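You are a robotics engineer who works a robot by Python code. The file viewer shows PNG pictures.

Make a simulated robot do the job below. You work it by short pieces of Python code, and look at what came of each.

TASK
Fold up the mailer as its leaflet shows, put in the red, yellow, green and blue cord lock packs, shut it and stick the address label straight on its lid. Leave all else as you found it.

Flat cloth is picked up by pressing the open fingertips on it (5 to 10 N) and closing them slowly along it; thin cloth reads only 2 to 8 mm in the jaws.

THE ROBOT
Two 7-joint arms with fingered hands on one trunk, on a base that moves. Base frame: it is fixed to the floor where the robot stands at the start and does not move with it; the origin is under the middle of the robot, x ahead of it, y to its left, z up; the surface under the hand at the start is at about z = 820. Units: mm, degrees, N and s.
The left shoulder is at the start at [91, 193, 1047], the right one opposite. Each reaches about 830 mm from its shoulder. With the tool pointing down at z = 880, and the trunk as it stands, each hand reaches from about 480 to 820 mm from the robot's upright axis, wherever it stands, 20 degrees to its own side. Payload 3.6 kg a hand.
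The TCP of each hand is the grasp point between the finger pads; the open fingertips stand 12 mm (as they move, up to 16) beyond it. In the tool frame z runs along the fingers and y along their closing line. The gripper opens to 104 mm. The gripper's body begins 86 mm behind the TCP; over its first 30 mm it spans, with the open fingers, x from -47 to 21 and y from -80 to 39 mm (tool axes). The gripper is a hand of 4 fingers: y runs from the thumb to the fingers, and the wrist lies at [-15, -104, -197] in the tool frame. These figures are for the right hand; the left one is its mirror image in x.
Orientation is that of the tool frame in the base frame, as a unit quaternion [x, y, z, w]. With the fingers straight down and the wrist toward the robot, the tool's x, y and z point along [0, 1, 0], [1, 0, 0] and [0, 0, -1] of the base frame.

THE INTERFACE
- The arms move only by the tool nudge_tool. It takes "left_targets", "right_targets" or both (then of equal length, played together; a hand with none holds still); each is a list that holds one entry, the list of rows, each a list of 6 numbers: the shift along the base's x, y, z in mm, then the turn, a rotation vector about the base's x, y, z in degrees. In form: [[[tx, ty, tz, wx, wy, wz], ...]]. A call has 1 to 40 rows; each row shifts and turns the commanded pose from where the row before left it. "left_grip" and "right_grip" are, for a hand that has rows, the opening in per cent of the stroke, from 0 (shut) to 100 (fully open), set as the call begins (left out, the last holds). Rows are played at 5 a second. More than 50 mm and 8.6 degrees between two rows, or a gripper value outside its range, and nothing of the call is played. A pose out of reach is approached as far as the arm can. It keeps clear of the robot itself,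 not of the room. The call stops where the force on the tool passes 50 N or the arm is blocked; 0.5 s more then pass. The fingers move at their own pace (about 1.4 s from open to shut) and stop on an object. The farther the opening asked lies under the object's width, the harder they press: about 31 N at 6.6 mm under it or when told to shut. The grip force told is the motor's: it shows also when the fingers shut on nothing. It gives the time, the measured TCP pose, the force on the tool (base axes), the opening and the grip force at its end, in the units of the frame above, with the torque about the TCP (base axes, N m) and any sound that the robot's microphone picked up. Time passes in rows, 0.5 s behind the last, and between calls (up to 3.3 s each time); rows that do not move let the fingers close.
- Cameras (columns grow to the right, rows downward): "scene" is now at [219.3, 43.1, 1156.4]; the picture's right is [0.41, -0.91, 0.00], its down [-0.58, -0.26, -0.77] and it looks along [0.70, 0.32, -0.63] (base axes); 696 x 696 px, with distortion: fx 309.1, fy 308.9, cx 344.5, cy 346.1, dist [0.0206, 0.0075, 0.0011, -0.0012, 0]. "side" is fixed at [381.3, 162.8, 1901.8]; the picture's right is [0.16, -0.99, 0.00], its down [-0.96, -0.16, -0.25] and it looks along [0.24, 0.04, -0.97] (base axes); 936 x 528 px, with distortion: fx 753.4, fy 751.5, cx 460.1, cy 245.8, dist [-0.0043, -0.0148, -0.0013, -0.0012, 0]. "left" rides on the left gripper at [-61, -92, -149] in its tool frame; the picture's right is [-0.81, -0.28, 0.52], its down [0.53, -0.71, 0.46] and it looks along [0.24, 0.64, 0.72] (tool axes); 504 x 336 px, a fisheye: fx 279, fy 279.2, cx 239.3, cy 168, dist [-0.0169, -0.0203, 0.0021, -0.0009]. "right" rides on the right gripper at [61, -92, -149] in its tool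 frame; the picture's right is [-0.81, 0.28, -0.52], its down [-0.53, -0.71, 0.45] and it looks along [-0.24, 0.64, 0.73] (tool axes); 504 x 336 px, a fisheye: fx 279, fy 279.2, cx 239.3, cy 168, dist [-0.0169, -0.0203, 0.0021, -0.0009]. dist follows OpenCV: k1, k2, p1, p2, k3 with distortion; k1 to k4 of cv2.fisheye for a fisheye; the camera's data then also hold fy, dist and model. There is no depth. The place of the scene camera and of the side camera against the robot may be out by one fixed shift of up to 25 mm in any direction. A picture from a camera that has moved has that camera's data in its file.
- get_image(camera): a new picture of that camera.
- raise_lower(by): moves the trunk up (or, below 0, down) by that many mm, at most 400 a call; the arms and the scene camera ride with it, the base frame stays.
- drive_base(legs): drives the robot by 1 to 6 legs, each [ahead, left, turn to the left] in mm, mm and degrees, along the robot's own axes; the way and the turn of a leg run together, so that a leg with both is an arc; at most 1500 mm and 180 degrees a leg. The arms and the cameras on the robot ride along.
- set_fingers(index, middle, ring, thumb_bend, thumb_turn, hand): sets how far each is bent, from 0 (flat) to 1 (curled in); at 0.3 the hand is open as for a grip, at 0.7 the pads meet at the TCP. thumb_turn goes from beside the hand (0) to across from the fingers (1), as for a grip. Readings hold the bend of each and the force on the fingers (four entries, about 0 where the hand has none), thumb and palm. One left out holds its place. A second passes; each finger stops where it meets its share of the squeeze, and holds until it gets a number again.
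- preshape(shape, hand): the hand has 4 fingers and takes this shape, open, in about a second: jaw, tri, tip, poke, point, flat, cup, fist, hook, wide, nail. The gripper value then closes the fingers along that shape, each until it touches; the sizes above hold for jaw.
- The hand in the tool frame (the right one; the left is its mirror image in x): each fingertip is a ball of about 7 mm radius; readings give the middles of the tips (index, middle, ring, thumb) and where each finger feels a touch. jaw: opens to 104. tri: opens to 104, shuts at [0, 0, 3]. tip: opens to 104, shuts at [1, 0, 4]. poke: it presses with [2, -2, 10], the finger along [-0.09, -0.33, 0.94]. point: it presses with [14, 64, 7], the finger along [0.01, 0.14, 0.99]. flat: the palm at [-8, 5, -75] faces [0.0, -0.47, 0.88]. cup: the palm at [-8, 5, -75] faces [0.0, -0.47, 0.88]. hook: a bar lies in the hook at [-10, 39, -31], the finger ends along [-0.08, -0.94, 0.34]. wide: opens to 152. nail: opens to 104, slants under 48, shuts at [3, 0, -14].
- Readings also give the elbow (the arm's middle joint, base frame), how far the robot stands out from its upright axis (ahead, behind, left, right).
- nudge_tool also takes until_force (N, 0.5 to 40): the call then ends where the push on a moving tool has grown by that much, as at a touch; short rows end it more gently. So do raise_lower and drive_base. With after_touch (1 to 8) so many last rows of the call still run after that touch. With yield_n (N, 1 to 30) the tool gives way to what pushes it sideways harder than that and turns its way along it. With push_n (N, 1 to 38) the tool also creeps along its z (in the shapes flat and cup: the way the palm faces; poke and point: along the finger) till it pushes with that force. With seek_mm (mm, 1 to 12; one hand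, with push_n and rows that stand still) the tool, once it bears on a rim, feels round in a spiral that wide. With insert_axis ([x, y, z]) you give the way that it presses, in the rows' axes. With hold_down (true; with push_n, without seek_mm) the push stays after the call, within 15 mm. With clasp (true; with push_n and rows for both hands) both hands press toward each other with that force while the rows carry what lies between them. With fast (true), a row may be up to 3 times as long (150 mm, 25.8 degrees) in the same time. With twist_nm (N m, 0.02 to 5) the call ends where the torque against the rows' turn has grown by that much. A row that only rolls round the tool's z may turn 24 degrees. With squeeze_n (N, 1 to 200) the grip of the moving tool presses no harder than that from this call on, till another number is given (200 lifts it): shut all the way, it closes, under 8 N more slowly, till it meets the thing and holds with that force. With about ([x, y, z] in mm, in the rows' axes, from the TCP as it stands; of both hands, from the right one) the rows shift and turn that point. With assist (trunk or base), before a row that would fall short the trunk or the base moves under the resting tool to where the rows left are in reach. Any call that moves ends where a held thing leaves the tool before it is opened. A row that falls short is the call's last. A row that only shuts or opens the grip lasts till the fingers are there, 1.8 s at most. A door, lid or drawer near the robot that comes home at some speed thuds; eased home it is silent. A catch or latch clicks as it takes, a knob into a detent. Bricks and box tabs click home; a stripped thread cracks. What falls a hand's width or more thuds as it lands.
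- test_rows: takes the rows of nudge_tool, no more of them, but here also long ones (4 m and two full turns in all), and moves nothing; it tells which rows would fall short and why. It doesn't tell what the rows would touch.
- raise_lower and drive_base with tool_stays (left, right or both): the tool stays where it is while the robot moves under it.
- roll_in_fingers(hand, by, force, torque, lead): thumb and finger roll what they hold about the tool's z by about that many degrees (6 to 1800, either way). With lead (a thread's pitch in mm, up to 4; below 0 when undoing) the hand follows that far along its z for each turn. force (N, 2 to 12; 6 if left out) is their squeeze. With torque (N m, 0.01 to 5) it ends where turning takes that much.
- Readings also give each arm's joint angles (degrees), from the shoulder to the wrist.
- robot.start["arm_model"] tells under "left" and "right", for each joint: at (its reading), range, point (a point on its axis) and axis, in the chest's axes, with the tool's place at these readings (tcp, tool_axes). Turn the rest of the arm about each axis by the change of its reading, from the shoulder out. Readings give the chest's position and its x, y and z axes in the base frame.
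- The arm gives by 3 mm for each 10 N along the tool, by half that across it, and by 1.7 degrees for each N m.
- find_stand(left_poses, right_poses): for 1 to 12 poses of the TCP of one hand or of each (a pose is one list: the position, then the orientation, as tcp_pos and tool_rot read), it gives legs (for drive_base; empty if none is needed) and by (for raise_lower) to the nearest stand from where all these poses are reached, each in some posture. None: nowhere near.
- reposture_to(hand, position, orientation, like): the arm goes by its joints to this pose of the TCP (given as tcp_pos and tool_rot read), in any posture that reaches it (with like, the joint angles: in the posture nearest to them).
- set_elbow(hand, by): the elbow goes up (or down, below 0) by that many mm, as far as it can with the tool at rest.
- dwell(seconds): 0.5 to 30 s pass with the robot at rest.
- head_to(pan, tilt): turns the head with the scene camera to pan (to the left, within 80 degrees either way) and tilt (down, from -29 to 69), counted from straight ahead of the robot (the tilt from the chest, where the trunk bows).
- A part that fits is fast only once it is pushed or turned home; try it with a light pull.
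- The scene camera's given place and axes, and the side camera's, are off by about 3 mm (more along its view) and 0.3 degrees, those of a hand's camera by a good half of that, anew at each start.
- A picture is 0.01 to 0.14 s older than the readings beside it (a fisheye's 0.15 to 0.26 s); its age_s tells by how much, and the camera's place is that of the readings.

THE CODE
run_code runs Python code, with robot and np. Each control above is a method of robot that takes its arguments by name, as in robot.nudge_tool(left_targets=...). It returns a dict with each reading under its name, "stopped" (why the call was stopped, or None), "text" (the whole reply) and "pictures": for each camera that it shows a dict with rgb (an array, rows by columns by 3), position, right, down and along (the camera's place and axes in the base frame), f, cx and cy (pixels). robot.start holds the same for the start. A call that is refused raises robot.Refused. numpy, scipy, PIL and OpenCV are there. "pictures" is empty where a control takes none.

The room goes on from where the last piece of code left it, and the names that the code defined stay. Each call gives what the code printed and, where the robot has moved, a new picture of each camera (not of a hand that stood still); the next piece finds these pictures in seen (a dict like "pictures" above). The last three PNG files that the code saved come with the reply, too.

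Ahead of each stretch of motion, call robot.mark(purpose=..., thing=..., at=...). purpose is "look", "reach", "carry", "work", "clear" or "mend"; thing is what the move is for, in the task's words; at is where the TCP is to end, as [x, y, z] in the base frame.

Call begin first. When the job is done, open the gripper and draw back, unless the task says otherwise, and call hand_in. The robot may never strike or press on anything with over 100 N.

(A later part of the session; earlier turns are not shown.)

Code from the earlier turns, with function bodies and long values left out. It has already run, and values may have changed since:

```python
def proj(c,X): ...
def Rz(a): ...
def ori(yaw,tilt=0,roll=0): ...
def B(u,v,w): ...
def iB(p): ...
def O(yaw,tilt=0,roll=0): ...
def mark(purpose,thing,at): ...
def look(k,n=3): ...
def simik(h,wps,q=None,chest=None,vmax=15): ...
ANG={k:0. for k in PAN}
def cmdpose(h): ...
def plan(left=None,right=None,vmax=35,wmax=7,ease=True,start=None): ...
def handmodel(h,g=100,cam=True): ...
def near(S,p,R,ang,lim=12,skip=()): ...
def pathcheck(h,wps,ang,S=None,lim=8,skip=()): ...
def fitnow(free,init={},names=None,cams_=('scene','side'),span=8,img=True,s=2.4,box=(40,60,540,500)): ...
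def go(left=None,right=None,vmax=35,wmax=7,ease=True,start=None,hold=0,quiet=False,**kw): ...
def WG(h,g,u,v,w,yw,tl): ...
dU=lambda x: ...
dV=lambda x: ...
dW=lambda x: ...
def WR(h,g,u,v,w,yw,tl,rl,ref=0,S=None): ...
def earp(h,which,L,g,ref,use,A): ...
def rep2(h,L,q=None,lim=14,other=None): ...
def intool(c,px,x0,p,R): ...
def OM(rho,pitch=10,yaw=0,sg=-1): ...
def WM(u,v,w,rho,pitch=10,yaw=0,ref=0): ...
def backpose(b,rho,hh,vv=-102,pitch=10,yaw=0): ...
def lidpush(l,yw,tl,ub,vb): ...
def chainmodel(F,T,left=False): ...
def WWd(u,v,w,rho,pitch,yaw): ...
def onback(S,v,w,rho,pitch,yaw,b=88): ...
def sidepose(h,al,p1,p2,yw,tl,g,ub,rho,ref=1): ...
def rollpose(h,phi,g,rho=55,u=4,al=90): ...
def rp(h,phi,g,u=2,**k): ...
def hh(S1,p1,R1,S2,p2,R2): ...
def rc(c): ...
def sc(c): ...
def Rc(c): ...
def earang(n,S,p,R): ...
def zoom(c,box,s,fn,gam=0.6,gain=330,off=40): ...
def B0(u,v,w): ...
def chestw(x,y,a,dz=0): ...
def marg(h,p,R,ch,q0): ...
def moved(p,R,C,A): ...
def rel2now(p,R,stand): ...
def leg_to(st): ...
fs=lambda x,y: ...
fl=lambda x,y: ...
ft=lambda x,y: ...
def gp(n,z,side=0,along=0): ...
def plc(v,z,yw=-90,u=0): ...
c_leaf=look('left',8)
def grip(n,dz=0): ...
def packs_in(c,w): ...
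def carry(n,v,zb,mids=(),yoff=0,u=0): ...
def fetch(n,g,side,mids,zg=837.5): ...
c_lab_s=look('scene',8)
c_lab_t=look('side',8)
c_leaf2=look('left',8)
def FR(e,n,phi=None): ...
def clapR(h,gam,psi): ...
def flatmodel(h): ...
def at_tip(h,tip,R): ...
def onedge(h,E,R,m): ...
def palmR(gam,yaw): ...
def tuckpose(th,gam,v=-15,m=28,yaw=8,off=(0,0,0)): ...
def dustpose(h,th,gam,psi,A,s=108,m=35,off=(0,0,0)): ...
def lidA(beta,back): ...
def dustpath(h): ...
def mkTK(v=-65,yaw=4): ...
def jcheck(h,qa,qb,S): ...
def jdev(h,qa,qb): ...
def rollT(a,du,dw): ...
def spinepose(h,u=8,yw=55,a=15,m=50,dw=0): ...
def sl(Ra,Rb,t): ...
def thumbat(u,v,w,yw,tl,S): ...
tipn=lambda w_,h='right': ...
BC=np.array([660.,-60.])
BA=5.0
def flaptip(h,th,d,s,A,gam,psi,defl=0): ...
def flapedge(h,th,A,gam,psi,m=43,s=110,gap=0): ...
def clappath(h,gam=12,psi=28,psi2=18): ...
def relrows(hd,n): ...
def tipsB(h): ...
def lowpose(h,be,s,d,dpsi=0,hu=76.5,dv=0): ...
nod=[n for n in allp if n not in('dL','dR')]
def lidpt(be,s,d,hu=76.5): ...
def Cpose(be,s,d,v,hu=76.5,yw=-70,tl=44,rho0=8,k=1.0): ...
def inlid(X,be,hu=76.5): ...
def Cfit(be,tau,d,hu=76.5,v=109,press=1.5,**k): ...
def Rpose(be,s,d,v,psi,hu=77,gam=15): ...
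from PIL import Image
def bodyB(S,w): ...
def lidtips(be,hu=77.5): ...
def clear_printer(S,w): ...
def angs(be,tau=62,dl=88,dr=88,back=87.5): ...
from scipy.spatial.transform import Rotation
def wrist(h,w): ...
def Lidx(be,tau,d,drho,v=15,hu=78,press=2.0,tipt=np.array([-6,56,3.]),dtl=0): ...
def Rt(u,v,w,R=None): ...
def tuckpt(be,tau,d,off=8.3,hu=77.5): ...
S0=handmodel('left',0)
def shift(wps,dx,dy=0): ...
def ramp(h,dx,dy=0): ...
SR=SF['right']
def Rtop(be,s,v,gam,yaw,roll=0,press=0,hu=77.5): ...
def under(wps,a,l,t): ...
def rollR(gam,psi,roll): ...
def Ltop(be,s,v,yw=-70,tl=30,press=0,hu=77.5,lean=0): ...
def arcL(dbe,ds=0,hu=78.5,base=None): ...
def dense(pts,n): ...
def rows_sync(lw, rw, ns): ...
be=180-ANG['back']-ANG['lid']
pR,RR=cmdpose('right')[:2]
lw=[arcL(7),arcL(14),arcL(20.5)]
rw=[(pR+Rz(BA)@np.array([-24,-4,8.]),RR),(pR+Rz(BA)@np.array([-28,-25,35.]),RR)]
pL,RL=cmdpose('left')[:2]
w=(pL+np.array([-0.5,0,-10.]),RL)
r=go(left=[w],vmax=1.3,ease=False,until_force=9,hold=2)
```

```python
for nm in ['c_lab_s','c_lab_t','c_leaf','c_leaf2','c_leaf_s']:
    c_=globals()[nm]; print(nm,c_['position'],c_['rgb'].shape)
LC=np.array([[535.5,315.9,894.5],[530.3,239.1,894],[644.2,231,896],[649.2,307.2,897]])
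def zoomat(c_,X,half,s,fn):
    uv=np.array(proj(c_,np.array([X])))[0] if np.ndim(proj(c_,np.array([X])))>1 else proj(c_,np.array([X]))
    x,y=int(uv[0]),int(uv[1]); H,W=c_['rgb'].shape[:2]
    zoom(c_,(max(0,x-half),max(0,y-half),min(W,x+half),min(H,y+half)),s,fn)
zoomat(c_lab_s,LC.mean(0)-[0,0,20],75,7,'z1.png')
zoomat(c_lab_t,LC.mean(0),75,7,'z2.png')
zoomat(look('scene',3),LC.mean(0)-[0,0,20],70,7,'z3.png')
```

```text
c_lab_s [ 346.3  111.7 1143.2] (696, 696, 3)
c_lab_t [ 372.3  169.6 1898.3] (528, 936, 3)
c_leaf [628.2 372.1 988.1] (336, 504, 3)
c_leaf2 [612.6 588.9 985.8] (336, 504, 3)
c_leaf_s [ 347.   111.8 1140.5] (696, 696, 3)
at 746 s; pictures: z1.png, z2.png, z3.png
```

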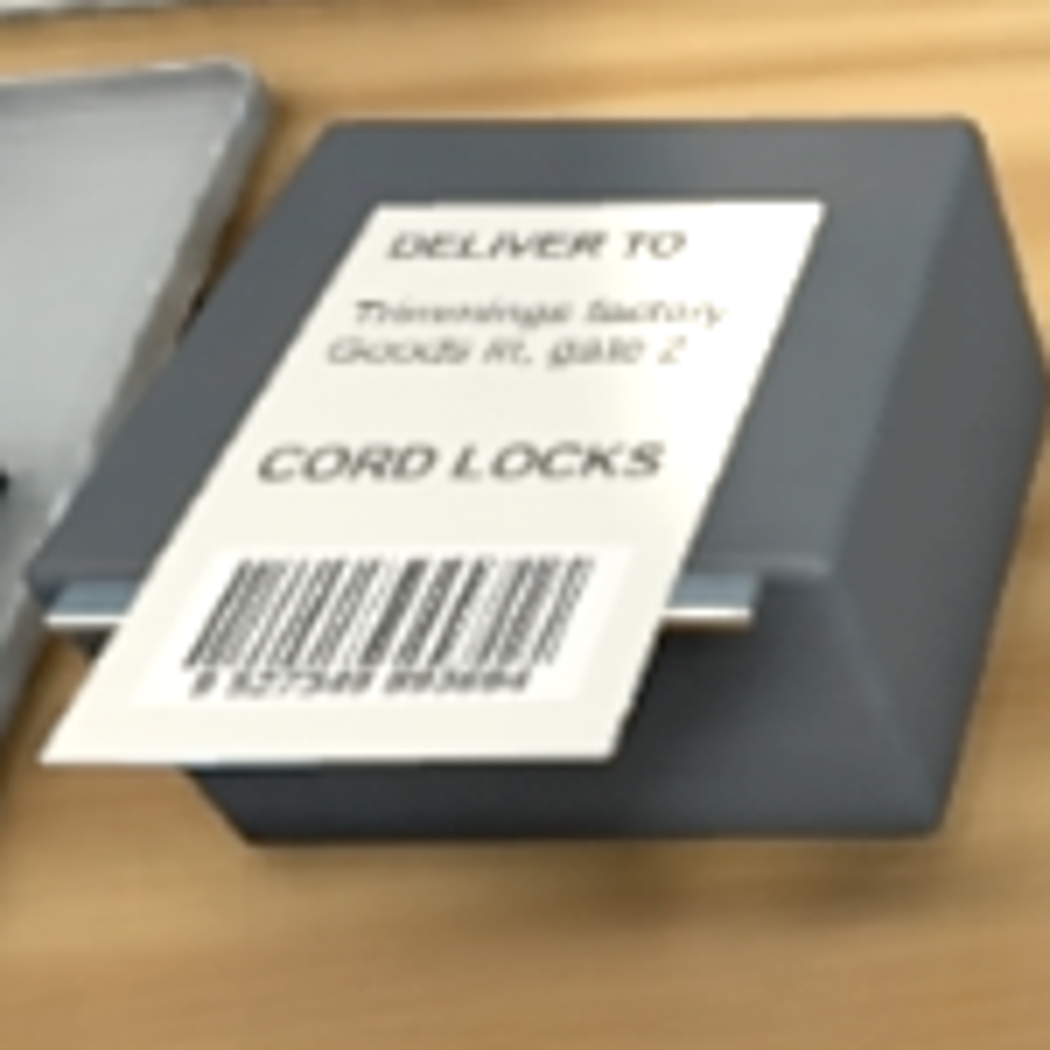

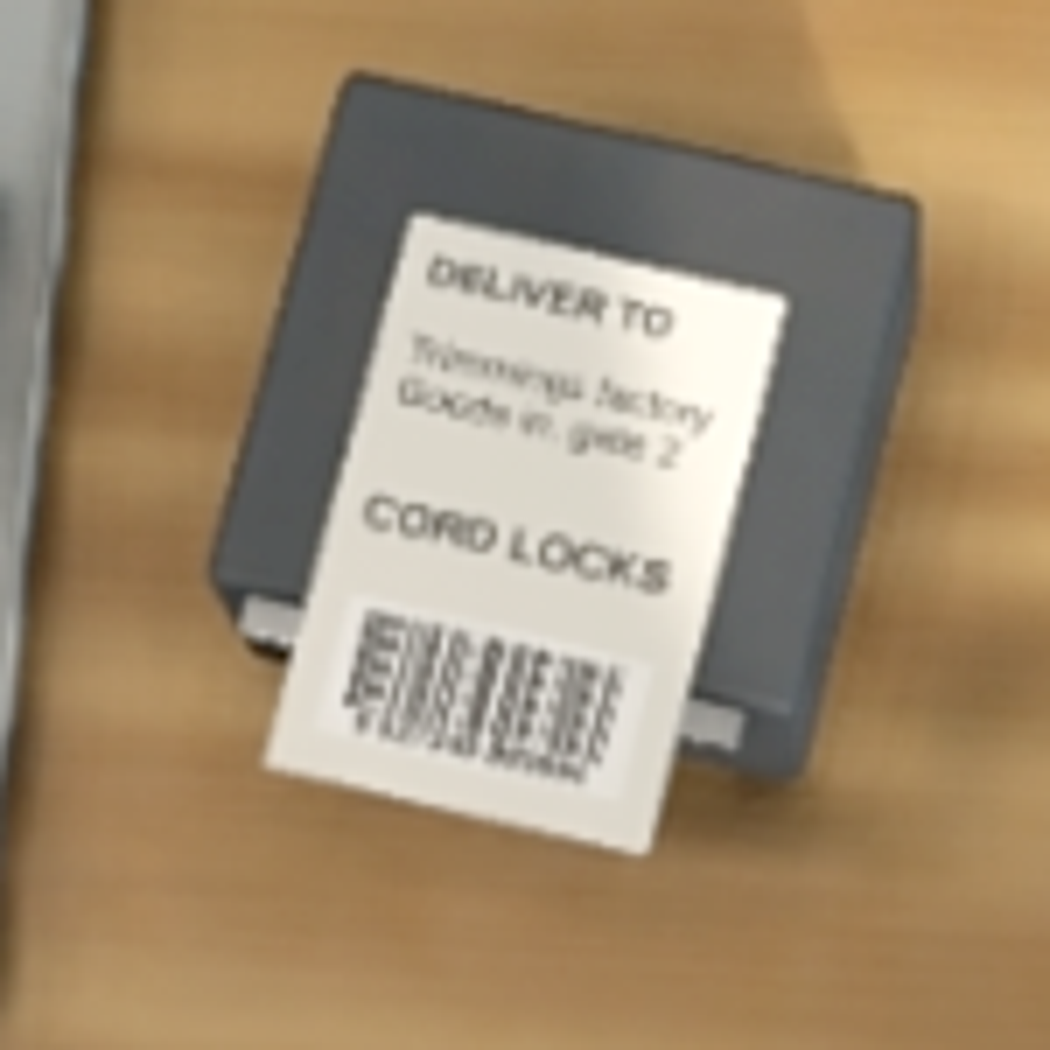

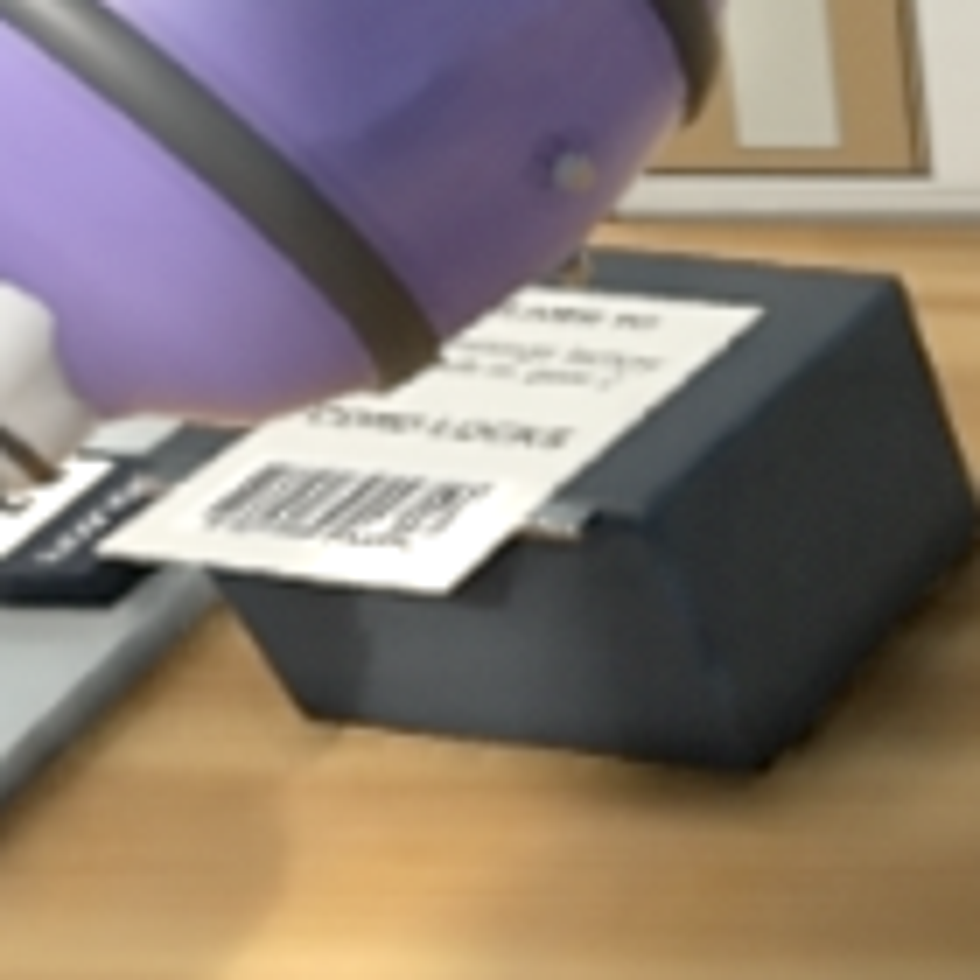

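```python
Image.fromarray(c_leaf['rgb']).resize((1260,840),Image.LANCZOS).save('z1.png')
Image.fromarray(c_leaf2['rgb']).resize((1260,840),Image.LANCZOS).save('z2.png')
zoom(look('side',6),(200,0,470,120),5,'z3.png')
```

```text
at 746 s; pictures: z1.png, z2.png, z3.png
```

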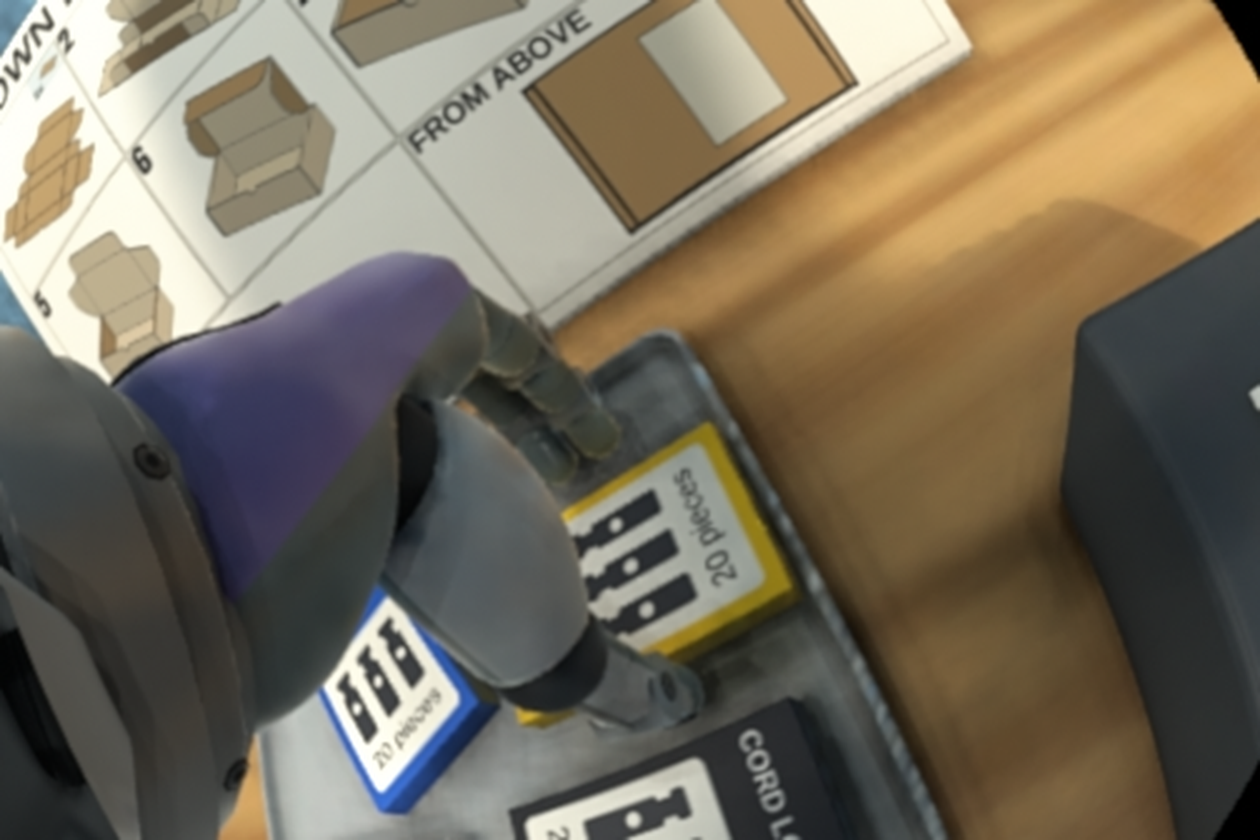

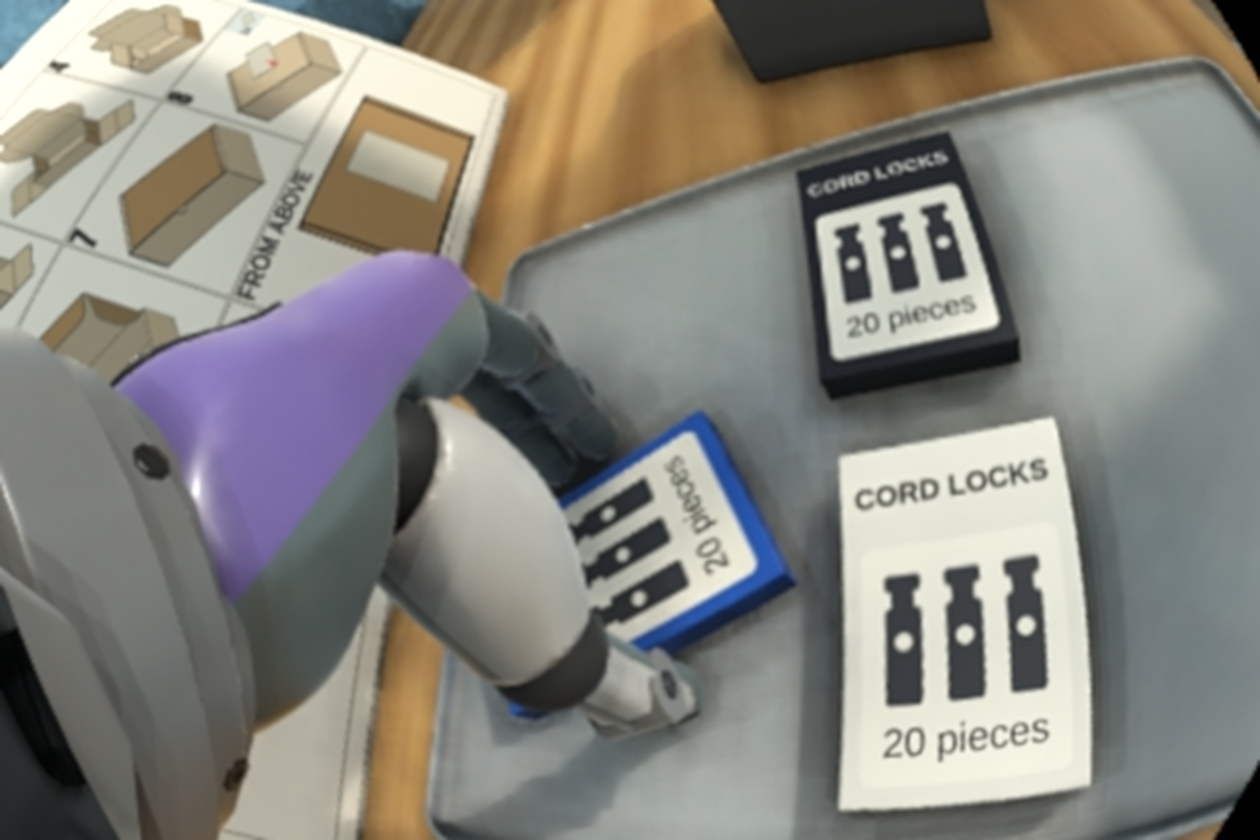

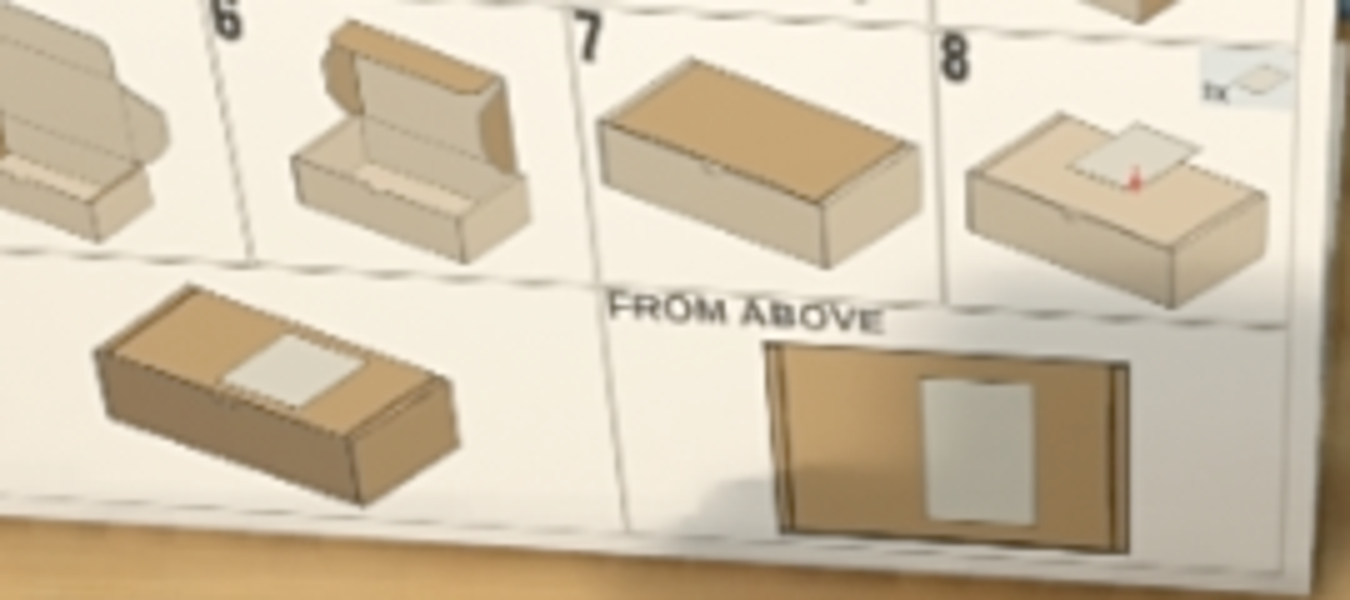

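```python
ANG.update(angs(0,90,88,88,88)); ANG['front']=91
LY=-4.2; la=Rz(LY)@np.array([1,0,0.]); LN=np.array([532.9,277.5,894.2])
Rg=ori(LY,80)
pg=LN+la*9
pre=pg-la*42+[0,0,3]
pL,RL=cmdpose('left')[:2]
wl=[(B(-36,22,128),RL),(np.array([535,150,985.]),sl(RL,Rg,0.5)),(pre+[-6,-16,24],sl(RL,Rg,0.93)),(pre,Rg)]
for i in range(1,5): print(simik('left',wl[:i]))
S40=handmodel('left',40)
print(pathcheck('left',wl,ANG,S40,lim=8))
prev=(pL,RL)
for w in wl:
    for t in (0.33,0.66,1):
        q_=(prev[0]+t*(w[0]-prev[0]),sl(prev[1],w[1],t)); X=q_[0]+S40[:,:3]@q_[1].T
        print(clear_printer(S40,q_),(X[:,2]-S40[:,3]).min().round(),X[np.argmin(X[:,2]-S40[:,3])])
    prev=w
# placement pose
for tl in (80,72):
    pp=(B(-48,-17.5,104),O(0,tl))
    print('place',tl,simik('left',wl+[(pg,Rg),(pg+[0,0,70],Rg),(B(-55,60,160),O(0,tl)),pp]),near(S0,*pp,ANG,lim=12))
    for yaw in (60,75,90):
      for gam in (25,35):
        pz,k=Rtop(0,45,-22,gam,yaw,0)
        print('  ',yaw,gam,k,simik('right',[(B(-120,-110,215),sl(cmdpose('right')[1],pz[1],0.5)),pz])[:2],near(SR[3:],*pz,ANG,lim=8),hh(S40,*pp,SR,*pz))
```

```text
(array([108.,  39., -45.,  71., 106., -79., -39.]), np.float64(0.0), array([350., 259., 990.]))
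(array([ 29.,  66.,  23., 121., 101., -33., -30.]), np.float64(0.0), array([123., 381., 928.]))
(array([ 25.,  11.,  44., 122., 105., -36., -71.]), np.float64(0.0), array([ 60., 174., 747.]))
(array([ 30.,   2.,  48., 116., 110., -41., -84.]), np.float64(0.0), array([ 84., 128., 737.]))
left near: {'lid': (4, 3, 0.0)}
{'lid': (4, 3, 0.0)}
(np.float64(129.0), np.float64(144.0)) 901.0 [613.5  29.2 907.7]
(np.float64(140.0), np.float64(155.0)) 915.0 [611.   33.8 922.1]
(np.float64(147.0), np.float64(168.0)) 930.0 [608.4  38.6 937. ]
(np.float64(113.0), np.float64(139.0)) 938.0 [578.9  80.3 945.1]
(np.float64(91.0), np.float64(110.0)) 946.0 [550.7 121.3 953.3]
(np.float64(80.0), np.float64(90.0)) 955.0 [523.1 163.1 962.1]
(np.float64(62.0), np.float64(52.0)) 932.0 [511.1 196.7 938.5]
(np.float64(59.0), np.float64(26.0)) 879.0 [303.2 313.  927.5]
(np.float64(63.0), np.float64(28.0)) 821.0 [282.7 313.9 869.3]
(np.float64(60.0), np.float64(26.0)) 808.0 [284.6 312.8 855.9]
(np.float64(54.0), np.float64(26.0)) 795.0 [286.9 311.7 842.6]
(np.float64(48.0), np.float64(22.0)) 781.0 [289.6 310.4 829. ]
place 80 (array([ 37., -20.,  -3., 114., -10.,   2., -12.]), np.float64(0.0), array([122., -16., 757.])) {'front': (1, 24), 'lid': (3, 23), 'tuck': (4, 23)}
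   60 25 1 (array([112.,  18., -62.,  69.,  84., -69., -22.]), np.float64(0.0)) {'lid': (4, 7)} (14, 0, 3)
   60 35 1 (array([121.,  13., -68.,  60.,  86., -77., -22.]), np.float64(0.0)) {'lid': (6, 7)} (5, 0, 3)
   75 25 1 (array([116.,   9., -57.,  43.,  92., -78., -52.]), np.float64(0.0)) {'lid': (4, 7)} (28, 0, 3)
   75 35 1 (array([124.,   3., -64.,  33.,  92., -84., -52.]), np.float64(0.0)) {'lid': (6, 7)} (20, 0, 3)
   90 25 1 (array([121.,  -0., -53.,  19.,  92., -89., -78.]), np.float64(35.9)) {'lid': (4, 7)} (44, 0, 3)
   90 35 1 (array([130.,  -9., -60.,   3.,  90., -91., -82.]), np.float64(39.7)) {'lid': (6, 7)} (37, 0, 3)
place 72 (array([ 41.,  -6., -14., 119., -53., -22.,  39.]), np.float64(0.0), array([144.,  48., 743.])) {'front': (6, 24), 'lid': (6, 23), 'tuck': (7, 23)}
   60 25 1 (array([112.,  18., -62.,  69.,  84., -69., -22.]), np.float64(0.0)) {'lid': (4, 7)} (13, 0, 3)
   60 35 1 (array([121.,  13., -68.,  60.,  86., -77., -22.]), np.float64(0.0)) {'lid': (6, 7)} (3, 0, 3)
   75 25 1 (array([116.,   9., -57.,  43.,  92., -78., -52.]), np.float64(0.0)) {'lid': (4, 7)} (26, 0, 3)
   75 35 1 (array([124.,   3., -64.,  33.,  92., -84., -52.]), np.float64(0.0)) {'lid': (6, 7)} (18, 0, 3)
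   90 25 1 (array([121.,  -0., -53.,  19.,  92., -89., -78.]), np.float64(35.9)) {'lid': (4, 7)} (42, 0, 3)
   90 35 1 (array([130.,  -9., -60.,   3.,  90., -91., -82.]), np.float64(39.7)) {'lid': (6, 7)} (35, 0, 3)
at 746 s; pictures: none, as the robot has not moved
```

```python
for off in (-15,-25,-35):
  for tl in (78,72):
    Rg=ori(LY+off,80); pg=LN+la*9; pre=pg-Rg[:,2]*42
    wl=[(B(-36,22,128),RL),(np.array([535,150,985.]),sl(RL,Rg,0.5)),(pre+[-6,-16,24],sl(RL,Rg,0.93)),(pre,Rg)]
    vax=Rz(BA)@np.array([0,1,0.])
    Rp=Rotation.from_rotvec(np.radians(80-tl+6)*vax).as_matrix()@Rz(BA-LY)@Rg
    pp=(B(-48,-17.5,104),Rp)
    W=wl+[(pg,Rg),(pg+[0,0,70],Rg),(B(-55,60,160),Rp),pp]
    print(off,tl,[simik('left',W[:i])[0].tolist() for i in (2,5,7,8)],simik('left',W)[1:],near(S0,*pp,ANG,lim=12))
```

```text
-15 78 [[41.0, 57.0, 19.0, 114.0, 108.0, -49.0, -39.0], [45.0, 7.0, 52.0, 100.0, 107.0, -62.0, -79.0], [45.0, 1.0, 8.0, 128.0, 30.0, -32.0, -19.0], [41.0, -1.0, -7.0, 120.0, 6.0, -16.0, -3.0]] (np.float64(0.0), array([148.,  81., 741.])) {'front': (5, 24), 'lid': (6, 23), 'tuck': (7, 23)}
-15 72 [[41.0, 57.0, 19.0, 114.0, 108.0, -49.0, -39.0], [45.0, 7.0, 52.0, 100.0, 107.0, -62.0, -79.0], [48.0, 3.0, 7.0, 130.0, 22.0, -41.0, -8.0], [43.0, 3.0, -9.0, 123.0, -4.0, -27.0, 11.0]] (np.float64(0.0), array([161.,  98., 744.])) {'front': (8, 23), 'lid': (8, 23), 'tuck': (9, 23)}
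-25 78 [[47.0, 54.0, 18.0, 109.0, 111.0, -57.0, -42.0], [49.0, 12.0, 52.0, 91.0, 110.0, -73.0, -77.0], [46.0, 7.0, 11.0, 124.0, 53.0, -33.0, -28.0], [43.0, 7.0, -6.0, 118.0, 37.0, -16.0, -20.0]] (np.float64(0.0), array([161., 126., 745.])) {'front': (3, 24), 'lid': (6, 23), 'tuck': (7, 23)}
-25 72 [[47.0, 54.0, 18.0, 109.0, 111.0, -57.0, -42.0], [49.0, 12.0, 52.0, 91.0, 110.0, -73.0, -77.0], [48.0, 8.0, 10.0, 126.0, 43.0, -40.0, -16.0], [44.0, 7.0, -5.0, 121.0, 25.0, -25.0, -6.0]] (np.float64(0.0), array([169., 126., 747.])) {'front': (7, 24), 'lid': (8, 23), 'tuck': (9, 23)}
-35 78 [[52.0, 51.0, 16.0, 103.0, 114.0, -64.0, -45.0], [52.0, 19.0, 50.0, 81.0, 114.0, -82.0, -77.0], [49.0, 11.0, 14.0, 118.0, 74.0, -38.0, -40.0], [45.0, 15.0, -5.0, 113.0, 74.0, -17.0, -44.0]] (np.float64(0.0), array([175., 167., 756.])) {'front': (1, 24), 'lid': (5, 24), 'tuck': (5, 24)}
-35 72 [[52.0, 51.0, 16.0, 103.0, 114.0, -64.0, -45.0], [52.0, 19.0, 50.0, 81.0, 114.0, -82.0, -77.0], [50.0, 13.0, 13.0, 120.0, 64.0, -41.0, -25.0], [46.0, 14.0, -4.0, 116.0, 55.0, -24.0, -23.0]] (np.float64(0.0), array([180., 159., 756.])) {'front': (5, 24), 'lid': (7, 23), 'tuck': (9, 24)}
at 746 s; pictures: none, as the robot has not moved
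```

```python
OFF=-20
def Rlab(yaw,pitch): return Rz(yaw)@Rotation.from_euler('y',pitch,degrees=True).as_matrix()@ori(OFF,90)
print(np.round(ori(0,90),2), np.round(ori(0,80)-Rotation.from_euler('y',10,degrees=True).as_matrix()@ori(0,90),3).max())
Rg=Rlab(LY,8); pg=LN+la*9; pre=pg-la*40+[0,0,2]
wl=[(B(-36,22,128),RL,14),(np.array([535,150,985.]),sl(RL,Rg,0.5)),(pre+[-10,-16,26],sl(RL,Rg,0.93)),(pre,Rg,14)]
Rs=palmR(25,68); stg=at_tip('right',B(25,-150,140),Rs)
pR,RR=cmdpose('right')[:2]
wr=[(B(-130,-100,215),sl(RR,Rs,0.45)),stg]
print(simik('right',wr),simik('left',[w[:2] for w in wl]))
print(pathcheck('right',wr,ANG,SR,lim=15))
pl=plan(left=wl,right=wr,vmax=32,wmax=7); print({k:np.shape(v) for k,v in pl.items()})
t=robot.test_rows(**pl); print(t['text'][:600])
```

```text
[[ 0.  0.  1.]
 [ 1.  0.  0.]
 [ 0.  1. -0.]] -0.0
(array([119.,  26., -56.,  55.,  97., -84., -47.]), np.float64(0.0), array([ 346., -427., 1031.])) (array([ 41.,   7.,  56., 101., 114., -67., -76.]), np.float64(0.0), array([144., 154., 746.]))
right near: {}
{}
{'left_targets': (1, 23, 6), 'right_targets': (1, 23, 6)}
every row is in reach
left fingertips at the last pose, as now bent (base frame): [[503.0, 273.0, 902.0], [508.0, 288.0, 895.0], [514.0, 306.0, 897.0], [502.0, 280.0, 897.0]]
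right fingertips at the last pose, as now bent (base frame): [[660.0, -157.0, 965.0], [685.0, -155.0, 961.0], [703.0, -171.0, 964.0], [620.0, -185.0, 985.0]]
at 746 s; pictures: scene, side
```

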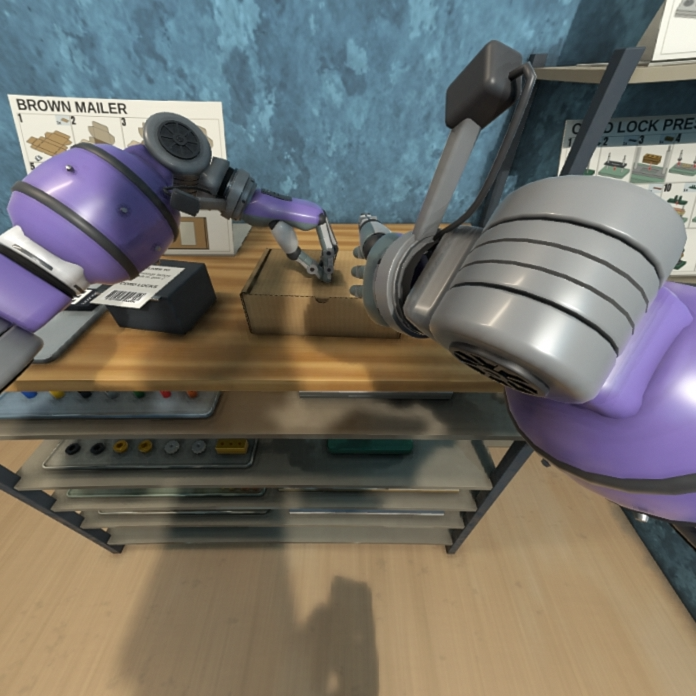

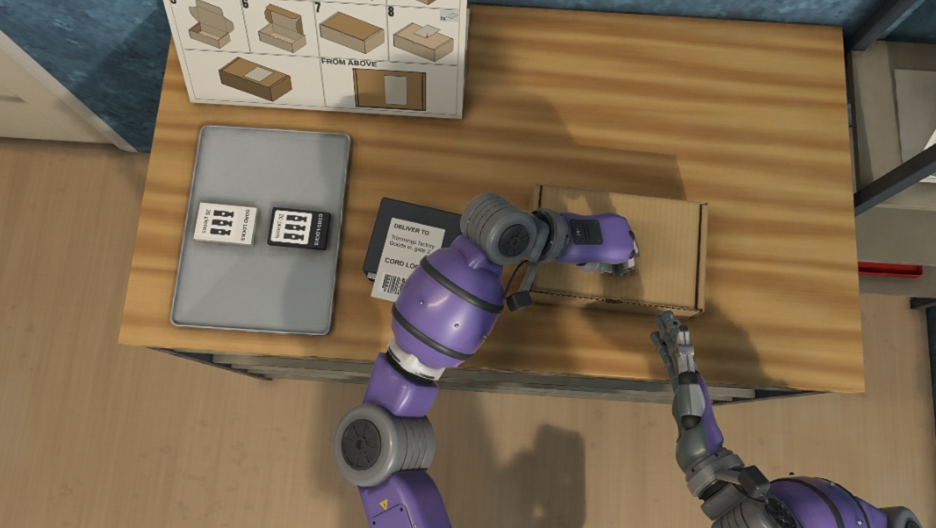

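```python
mark('clear','mailer lid',wl[0][0])
r=go(left=[wl[0]],vmax=16,quiet=True)
mark('reach','address label',pre)
r=go(left=wl[1:],right=wr,vmax=32,wmax=7,left_grip=36,squeeze_n=8)
print(r['left_bend'],r['left_fingertips'])
zoom(look('scene',2),(220,230,420,360),6,'z2.png')
```

```text
t 752.7 stopped: None
left tcp [501.1 280.  895.6] box [-142.9  292.5   75.6] F [ 0.1 -0.   0.3] w 35.5 jaw ff [0.0, 0.1, 0.1, 0.0, 0.0, 0.0]
   tips(box) [[-137.9, 284.6, 100.8], [-130.6, 299.7, 99.8], [-127.1, 316.9, 100.1], [-145.0, 291.8, 48.5]] q [24.0, 22.0, 40.0, 101.0, 140.0, -48.0, -92.0] elb [ 69. 228. 768.]
right tcp [ 638.8 -250.6  934.9] box [ -24.3 -242.6  114.9] F [-0.2  0.4 -0.1] w 0.0 flat ff [0.0, 0.0, 0.0, 0.0, 0.0, 0.0]
   tips(box) [[-0.5, -150.4, 145.5], [24.6, -149.3, 140.8], [43.0, -166.8, 144.8], [-41.8, -177.5, 164.7]] q [117.0, 25.0, -51.0, 55.0, 93.0, -86.0, -47.0] elb [ 348. -420. 1023.]
  > left joints allow a turn about the tool's z of: [130.0, -90.0]
  > right joints allow a turn about the tool's z of: [170.0, -20.0]
[0.55, 0.55, 0.56, 0.56, 1.0] [[-6.1, 25.8, 4.5], [10.7, 25.6, 4.4], [27.7, 26.0, -0.1], [-0.4, -27.1, 2.2]]
at 753 s; pictures: scene, right, left, side, z2.png
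```

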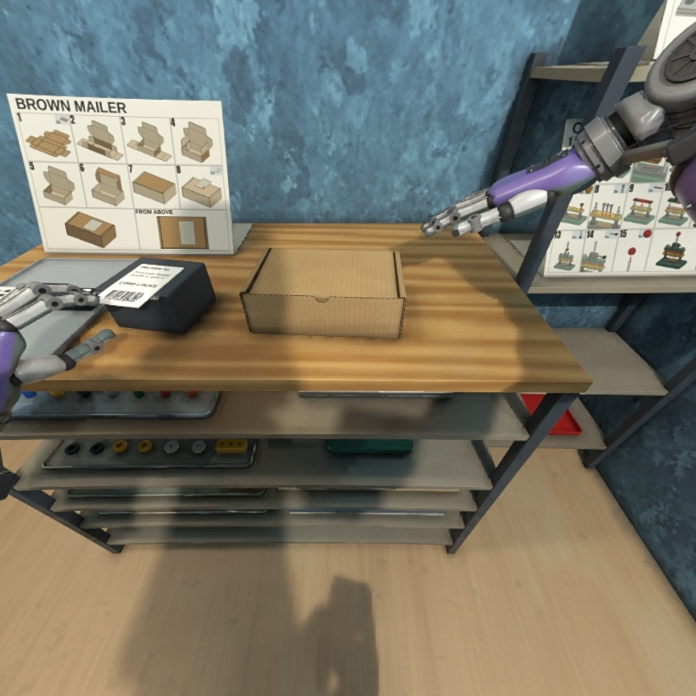

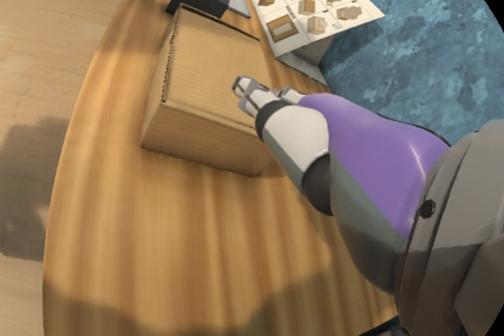

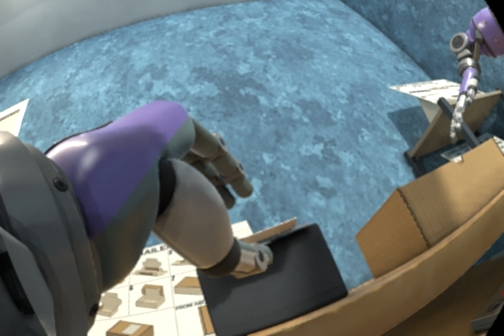

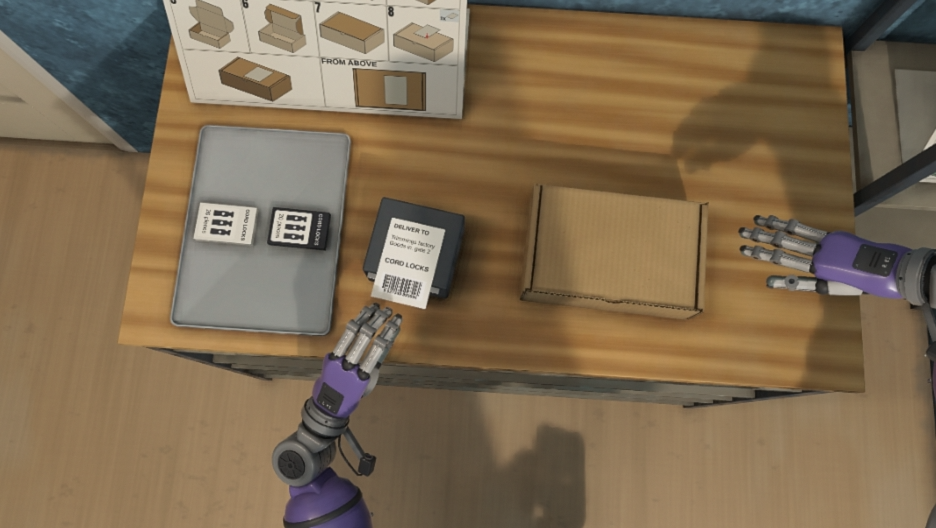

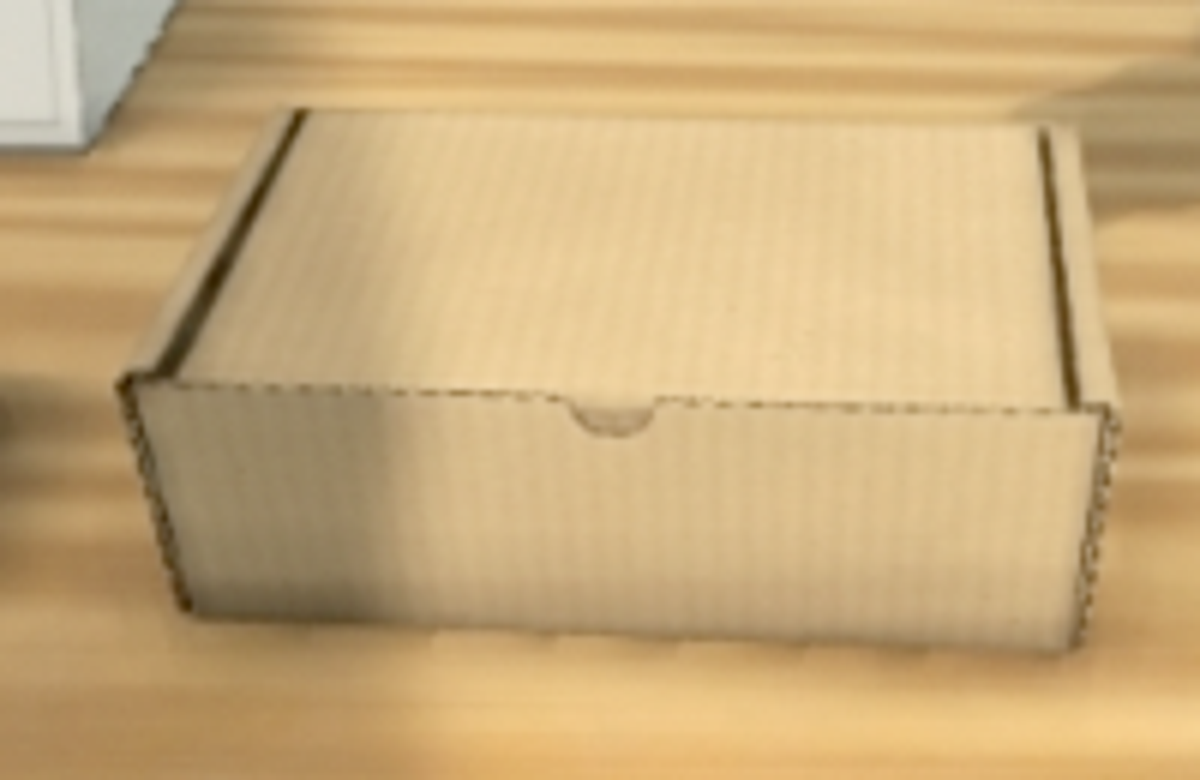

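```python
import cv2
def mk(c_,pts,box,s,fn,lines=()):
    im=Image.fromarray(c_['rgb'].astype(np.uint8)).crop(box); im=np.array(im.resize((im.width*s,im.height*s),Image.BICUBIC))
    def tp(X):
        uv=np.array(proj(c_,np.array(X,float))).reshape(-1,2); return ((uv+0.5-np.array(box[:2]))*s)
    for X,col in pts:
        for q in tp(X): cv2.circle(im,(int(q[0]),int(q[1])),4,col,-1)
    for X,col in lines:
        q=tp(X).astype(np.int32); cv2.polylines(im,[q],True,col,1,cv2.LINE_AA)
    Image.fromarray(im).save(fn)
tw=np.array([B(*t) for t in tipsB('left')])
cd=look('side',4); cs=look('scene',4); cl=look('left',4)
mk(cd,[(tw,(255,0,0))],(330,190,480,360),6,'z1.png',[(LC,(0,255,255))])
mk(cs,[(tw,(255,0,0))],(40,240,220,370),6,'z2.png',[(LC,(0,255,255))])
mk(cl,[(tw,(255,0,0))],(190,150,350,300),6,'z3.png',[(LC,(0,255,255))])
```

```text
at 753 s; pictures: z1.png, z2.png, z3.png
```

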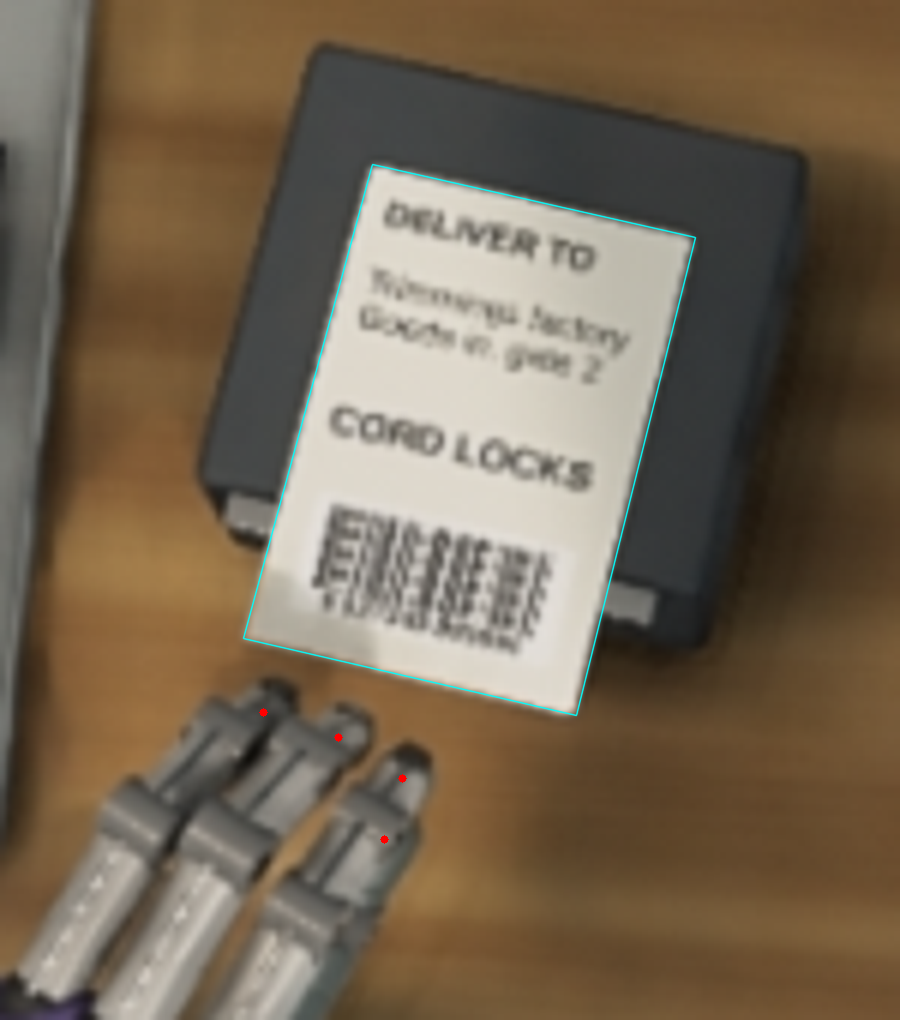

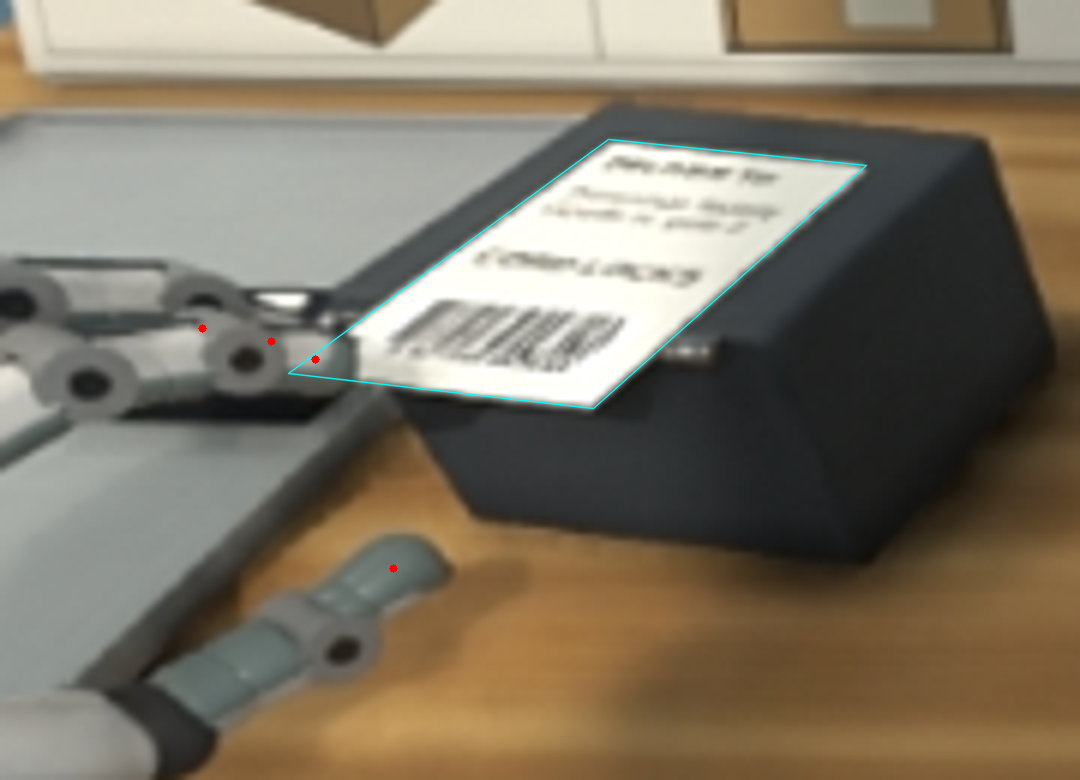

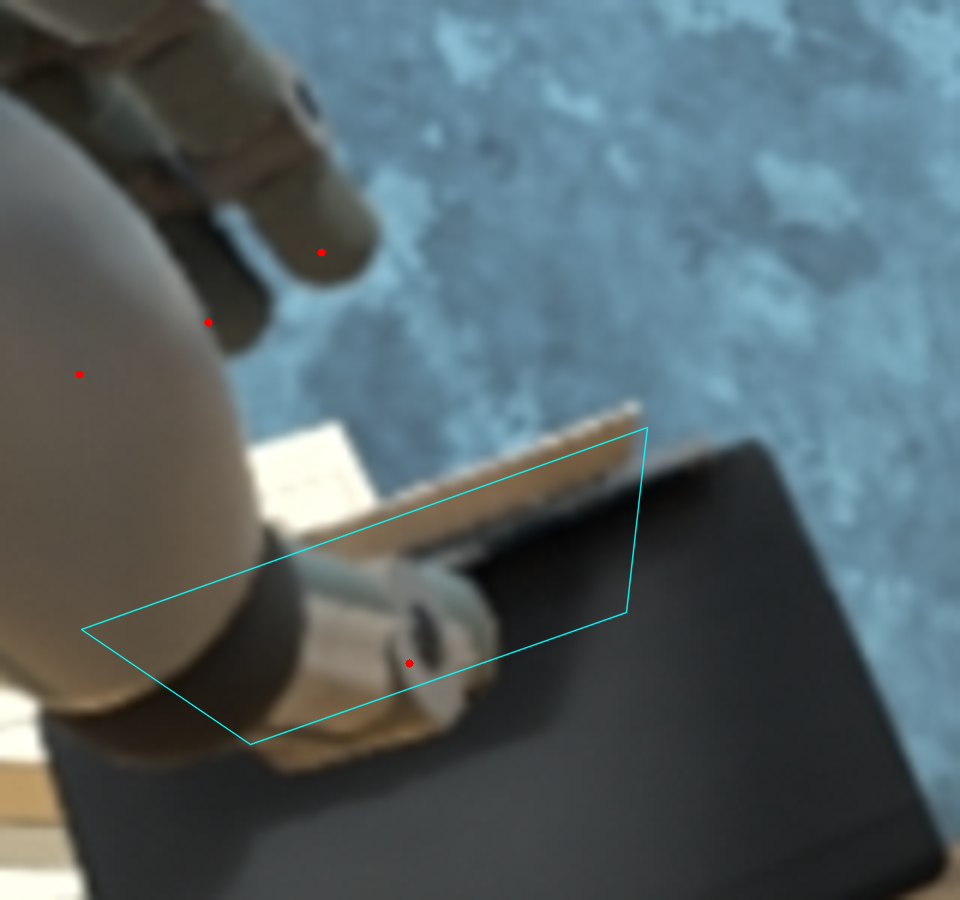

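```python
pg=LN+la*8+[0,0,1.6]
mark('reach','address label',pg)
r=go(left=[(pg,Rg)],vmax=12,quiet=True)
print(r['left_finger forces'],r['left_contact_force'])
r=go(left=[(pg,Rg)],left_grip=0,squeeze_n=8,hold=5)
print(r['left_bend'],r['left_fingertips'],r['left_finger_force'],r['left_gripper_width'])
tw=np.array([B(*t) for t in tipsB('left')])
mk(look('side',2),[(tw,(255,0,0))],(330,190,480,360),5,'z1.png',[(LC,(0,255,255))])
mk(look('scene',2),[(tw,(255,0,0))],(40,240,220,370),6,'z2.png',[(LC,(0,255,255))])
```

```text
[0.0, 0.1, 0.1, 0.0, 0.1, 0.1] [0.1, -0.2, 0.5]
t 755.7 stopped: None
left tcp [541.3 275.8 896.5] box [-102.9  286.9   76.5] F [-1.7 -0.2  3.3] w 0.0 jaw ff [0.8, 1.4, 4.0, 0.1, 3.2, 0.0]
   tips(box) [[-100.8, 279.5, 81.1], [-93.1, 294.1, 81.1], [-87.7, 311.4, 79.9], [-100.0, 285.3, 69.3]] q [32.0, 23.0, 36.0, 96.0, 138.0, -47.0, -92.0] elb [103. 231. 768.]
  > left_mean force: [-0.29, 0.2, 0.41]
  > left_touch: [[-5.1, -0.3, 5.9], [12.4, 1.3, 5.3], [27.8, 0.8, 1.8], [0.1, -1.8, 3.1]]
  > right_mean force: [0.02, -0.16, -0.06]
  > left joints allow a turn about the tool's z of: [130.0, -80.0]
[0.7, 0.7, 0.7, 0.7, 1.0] [[-6.0, 4.9, 4.5], [10.5, 5.9, 4.9], [28.4, 5.2, 2.1], [0.2, -6.7, 4.2]] 8.1 0.0
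at 756 s; pictures: scene, left, side, z1.png, z2.png
```

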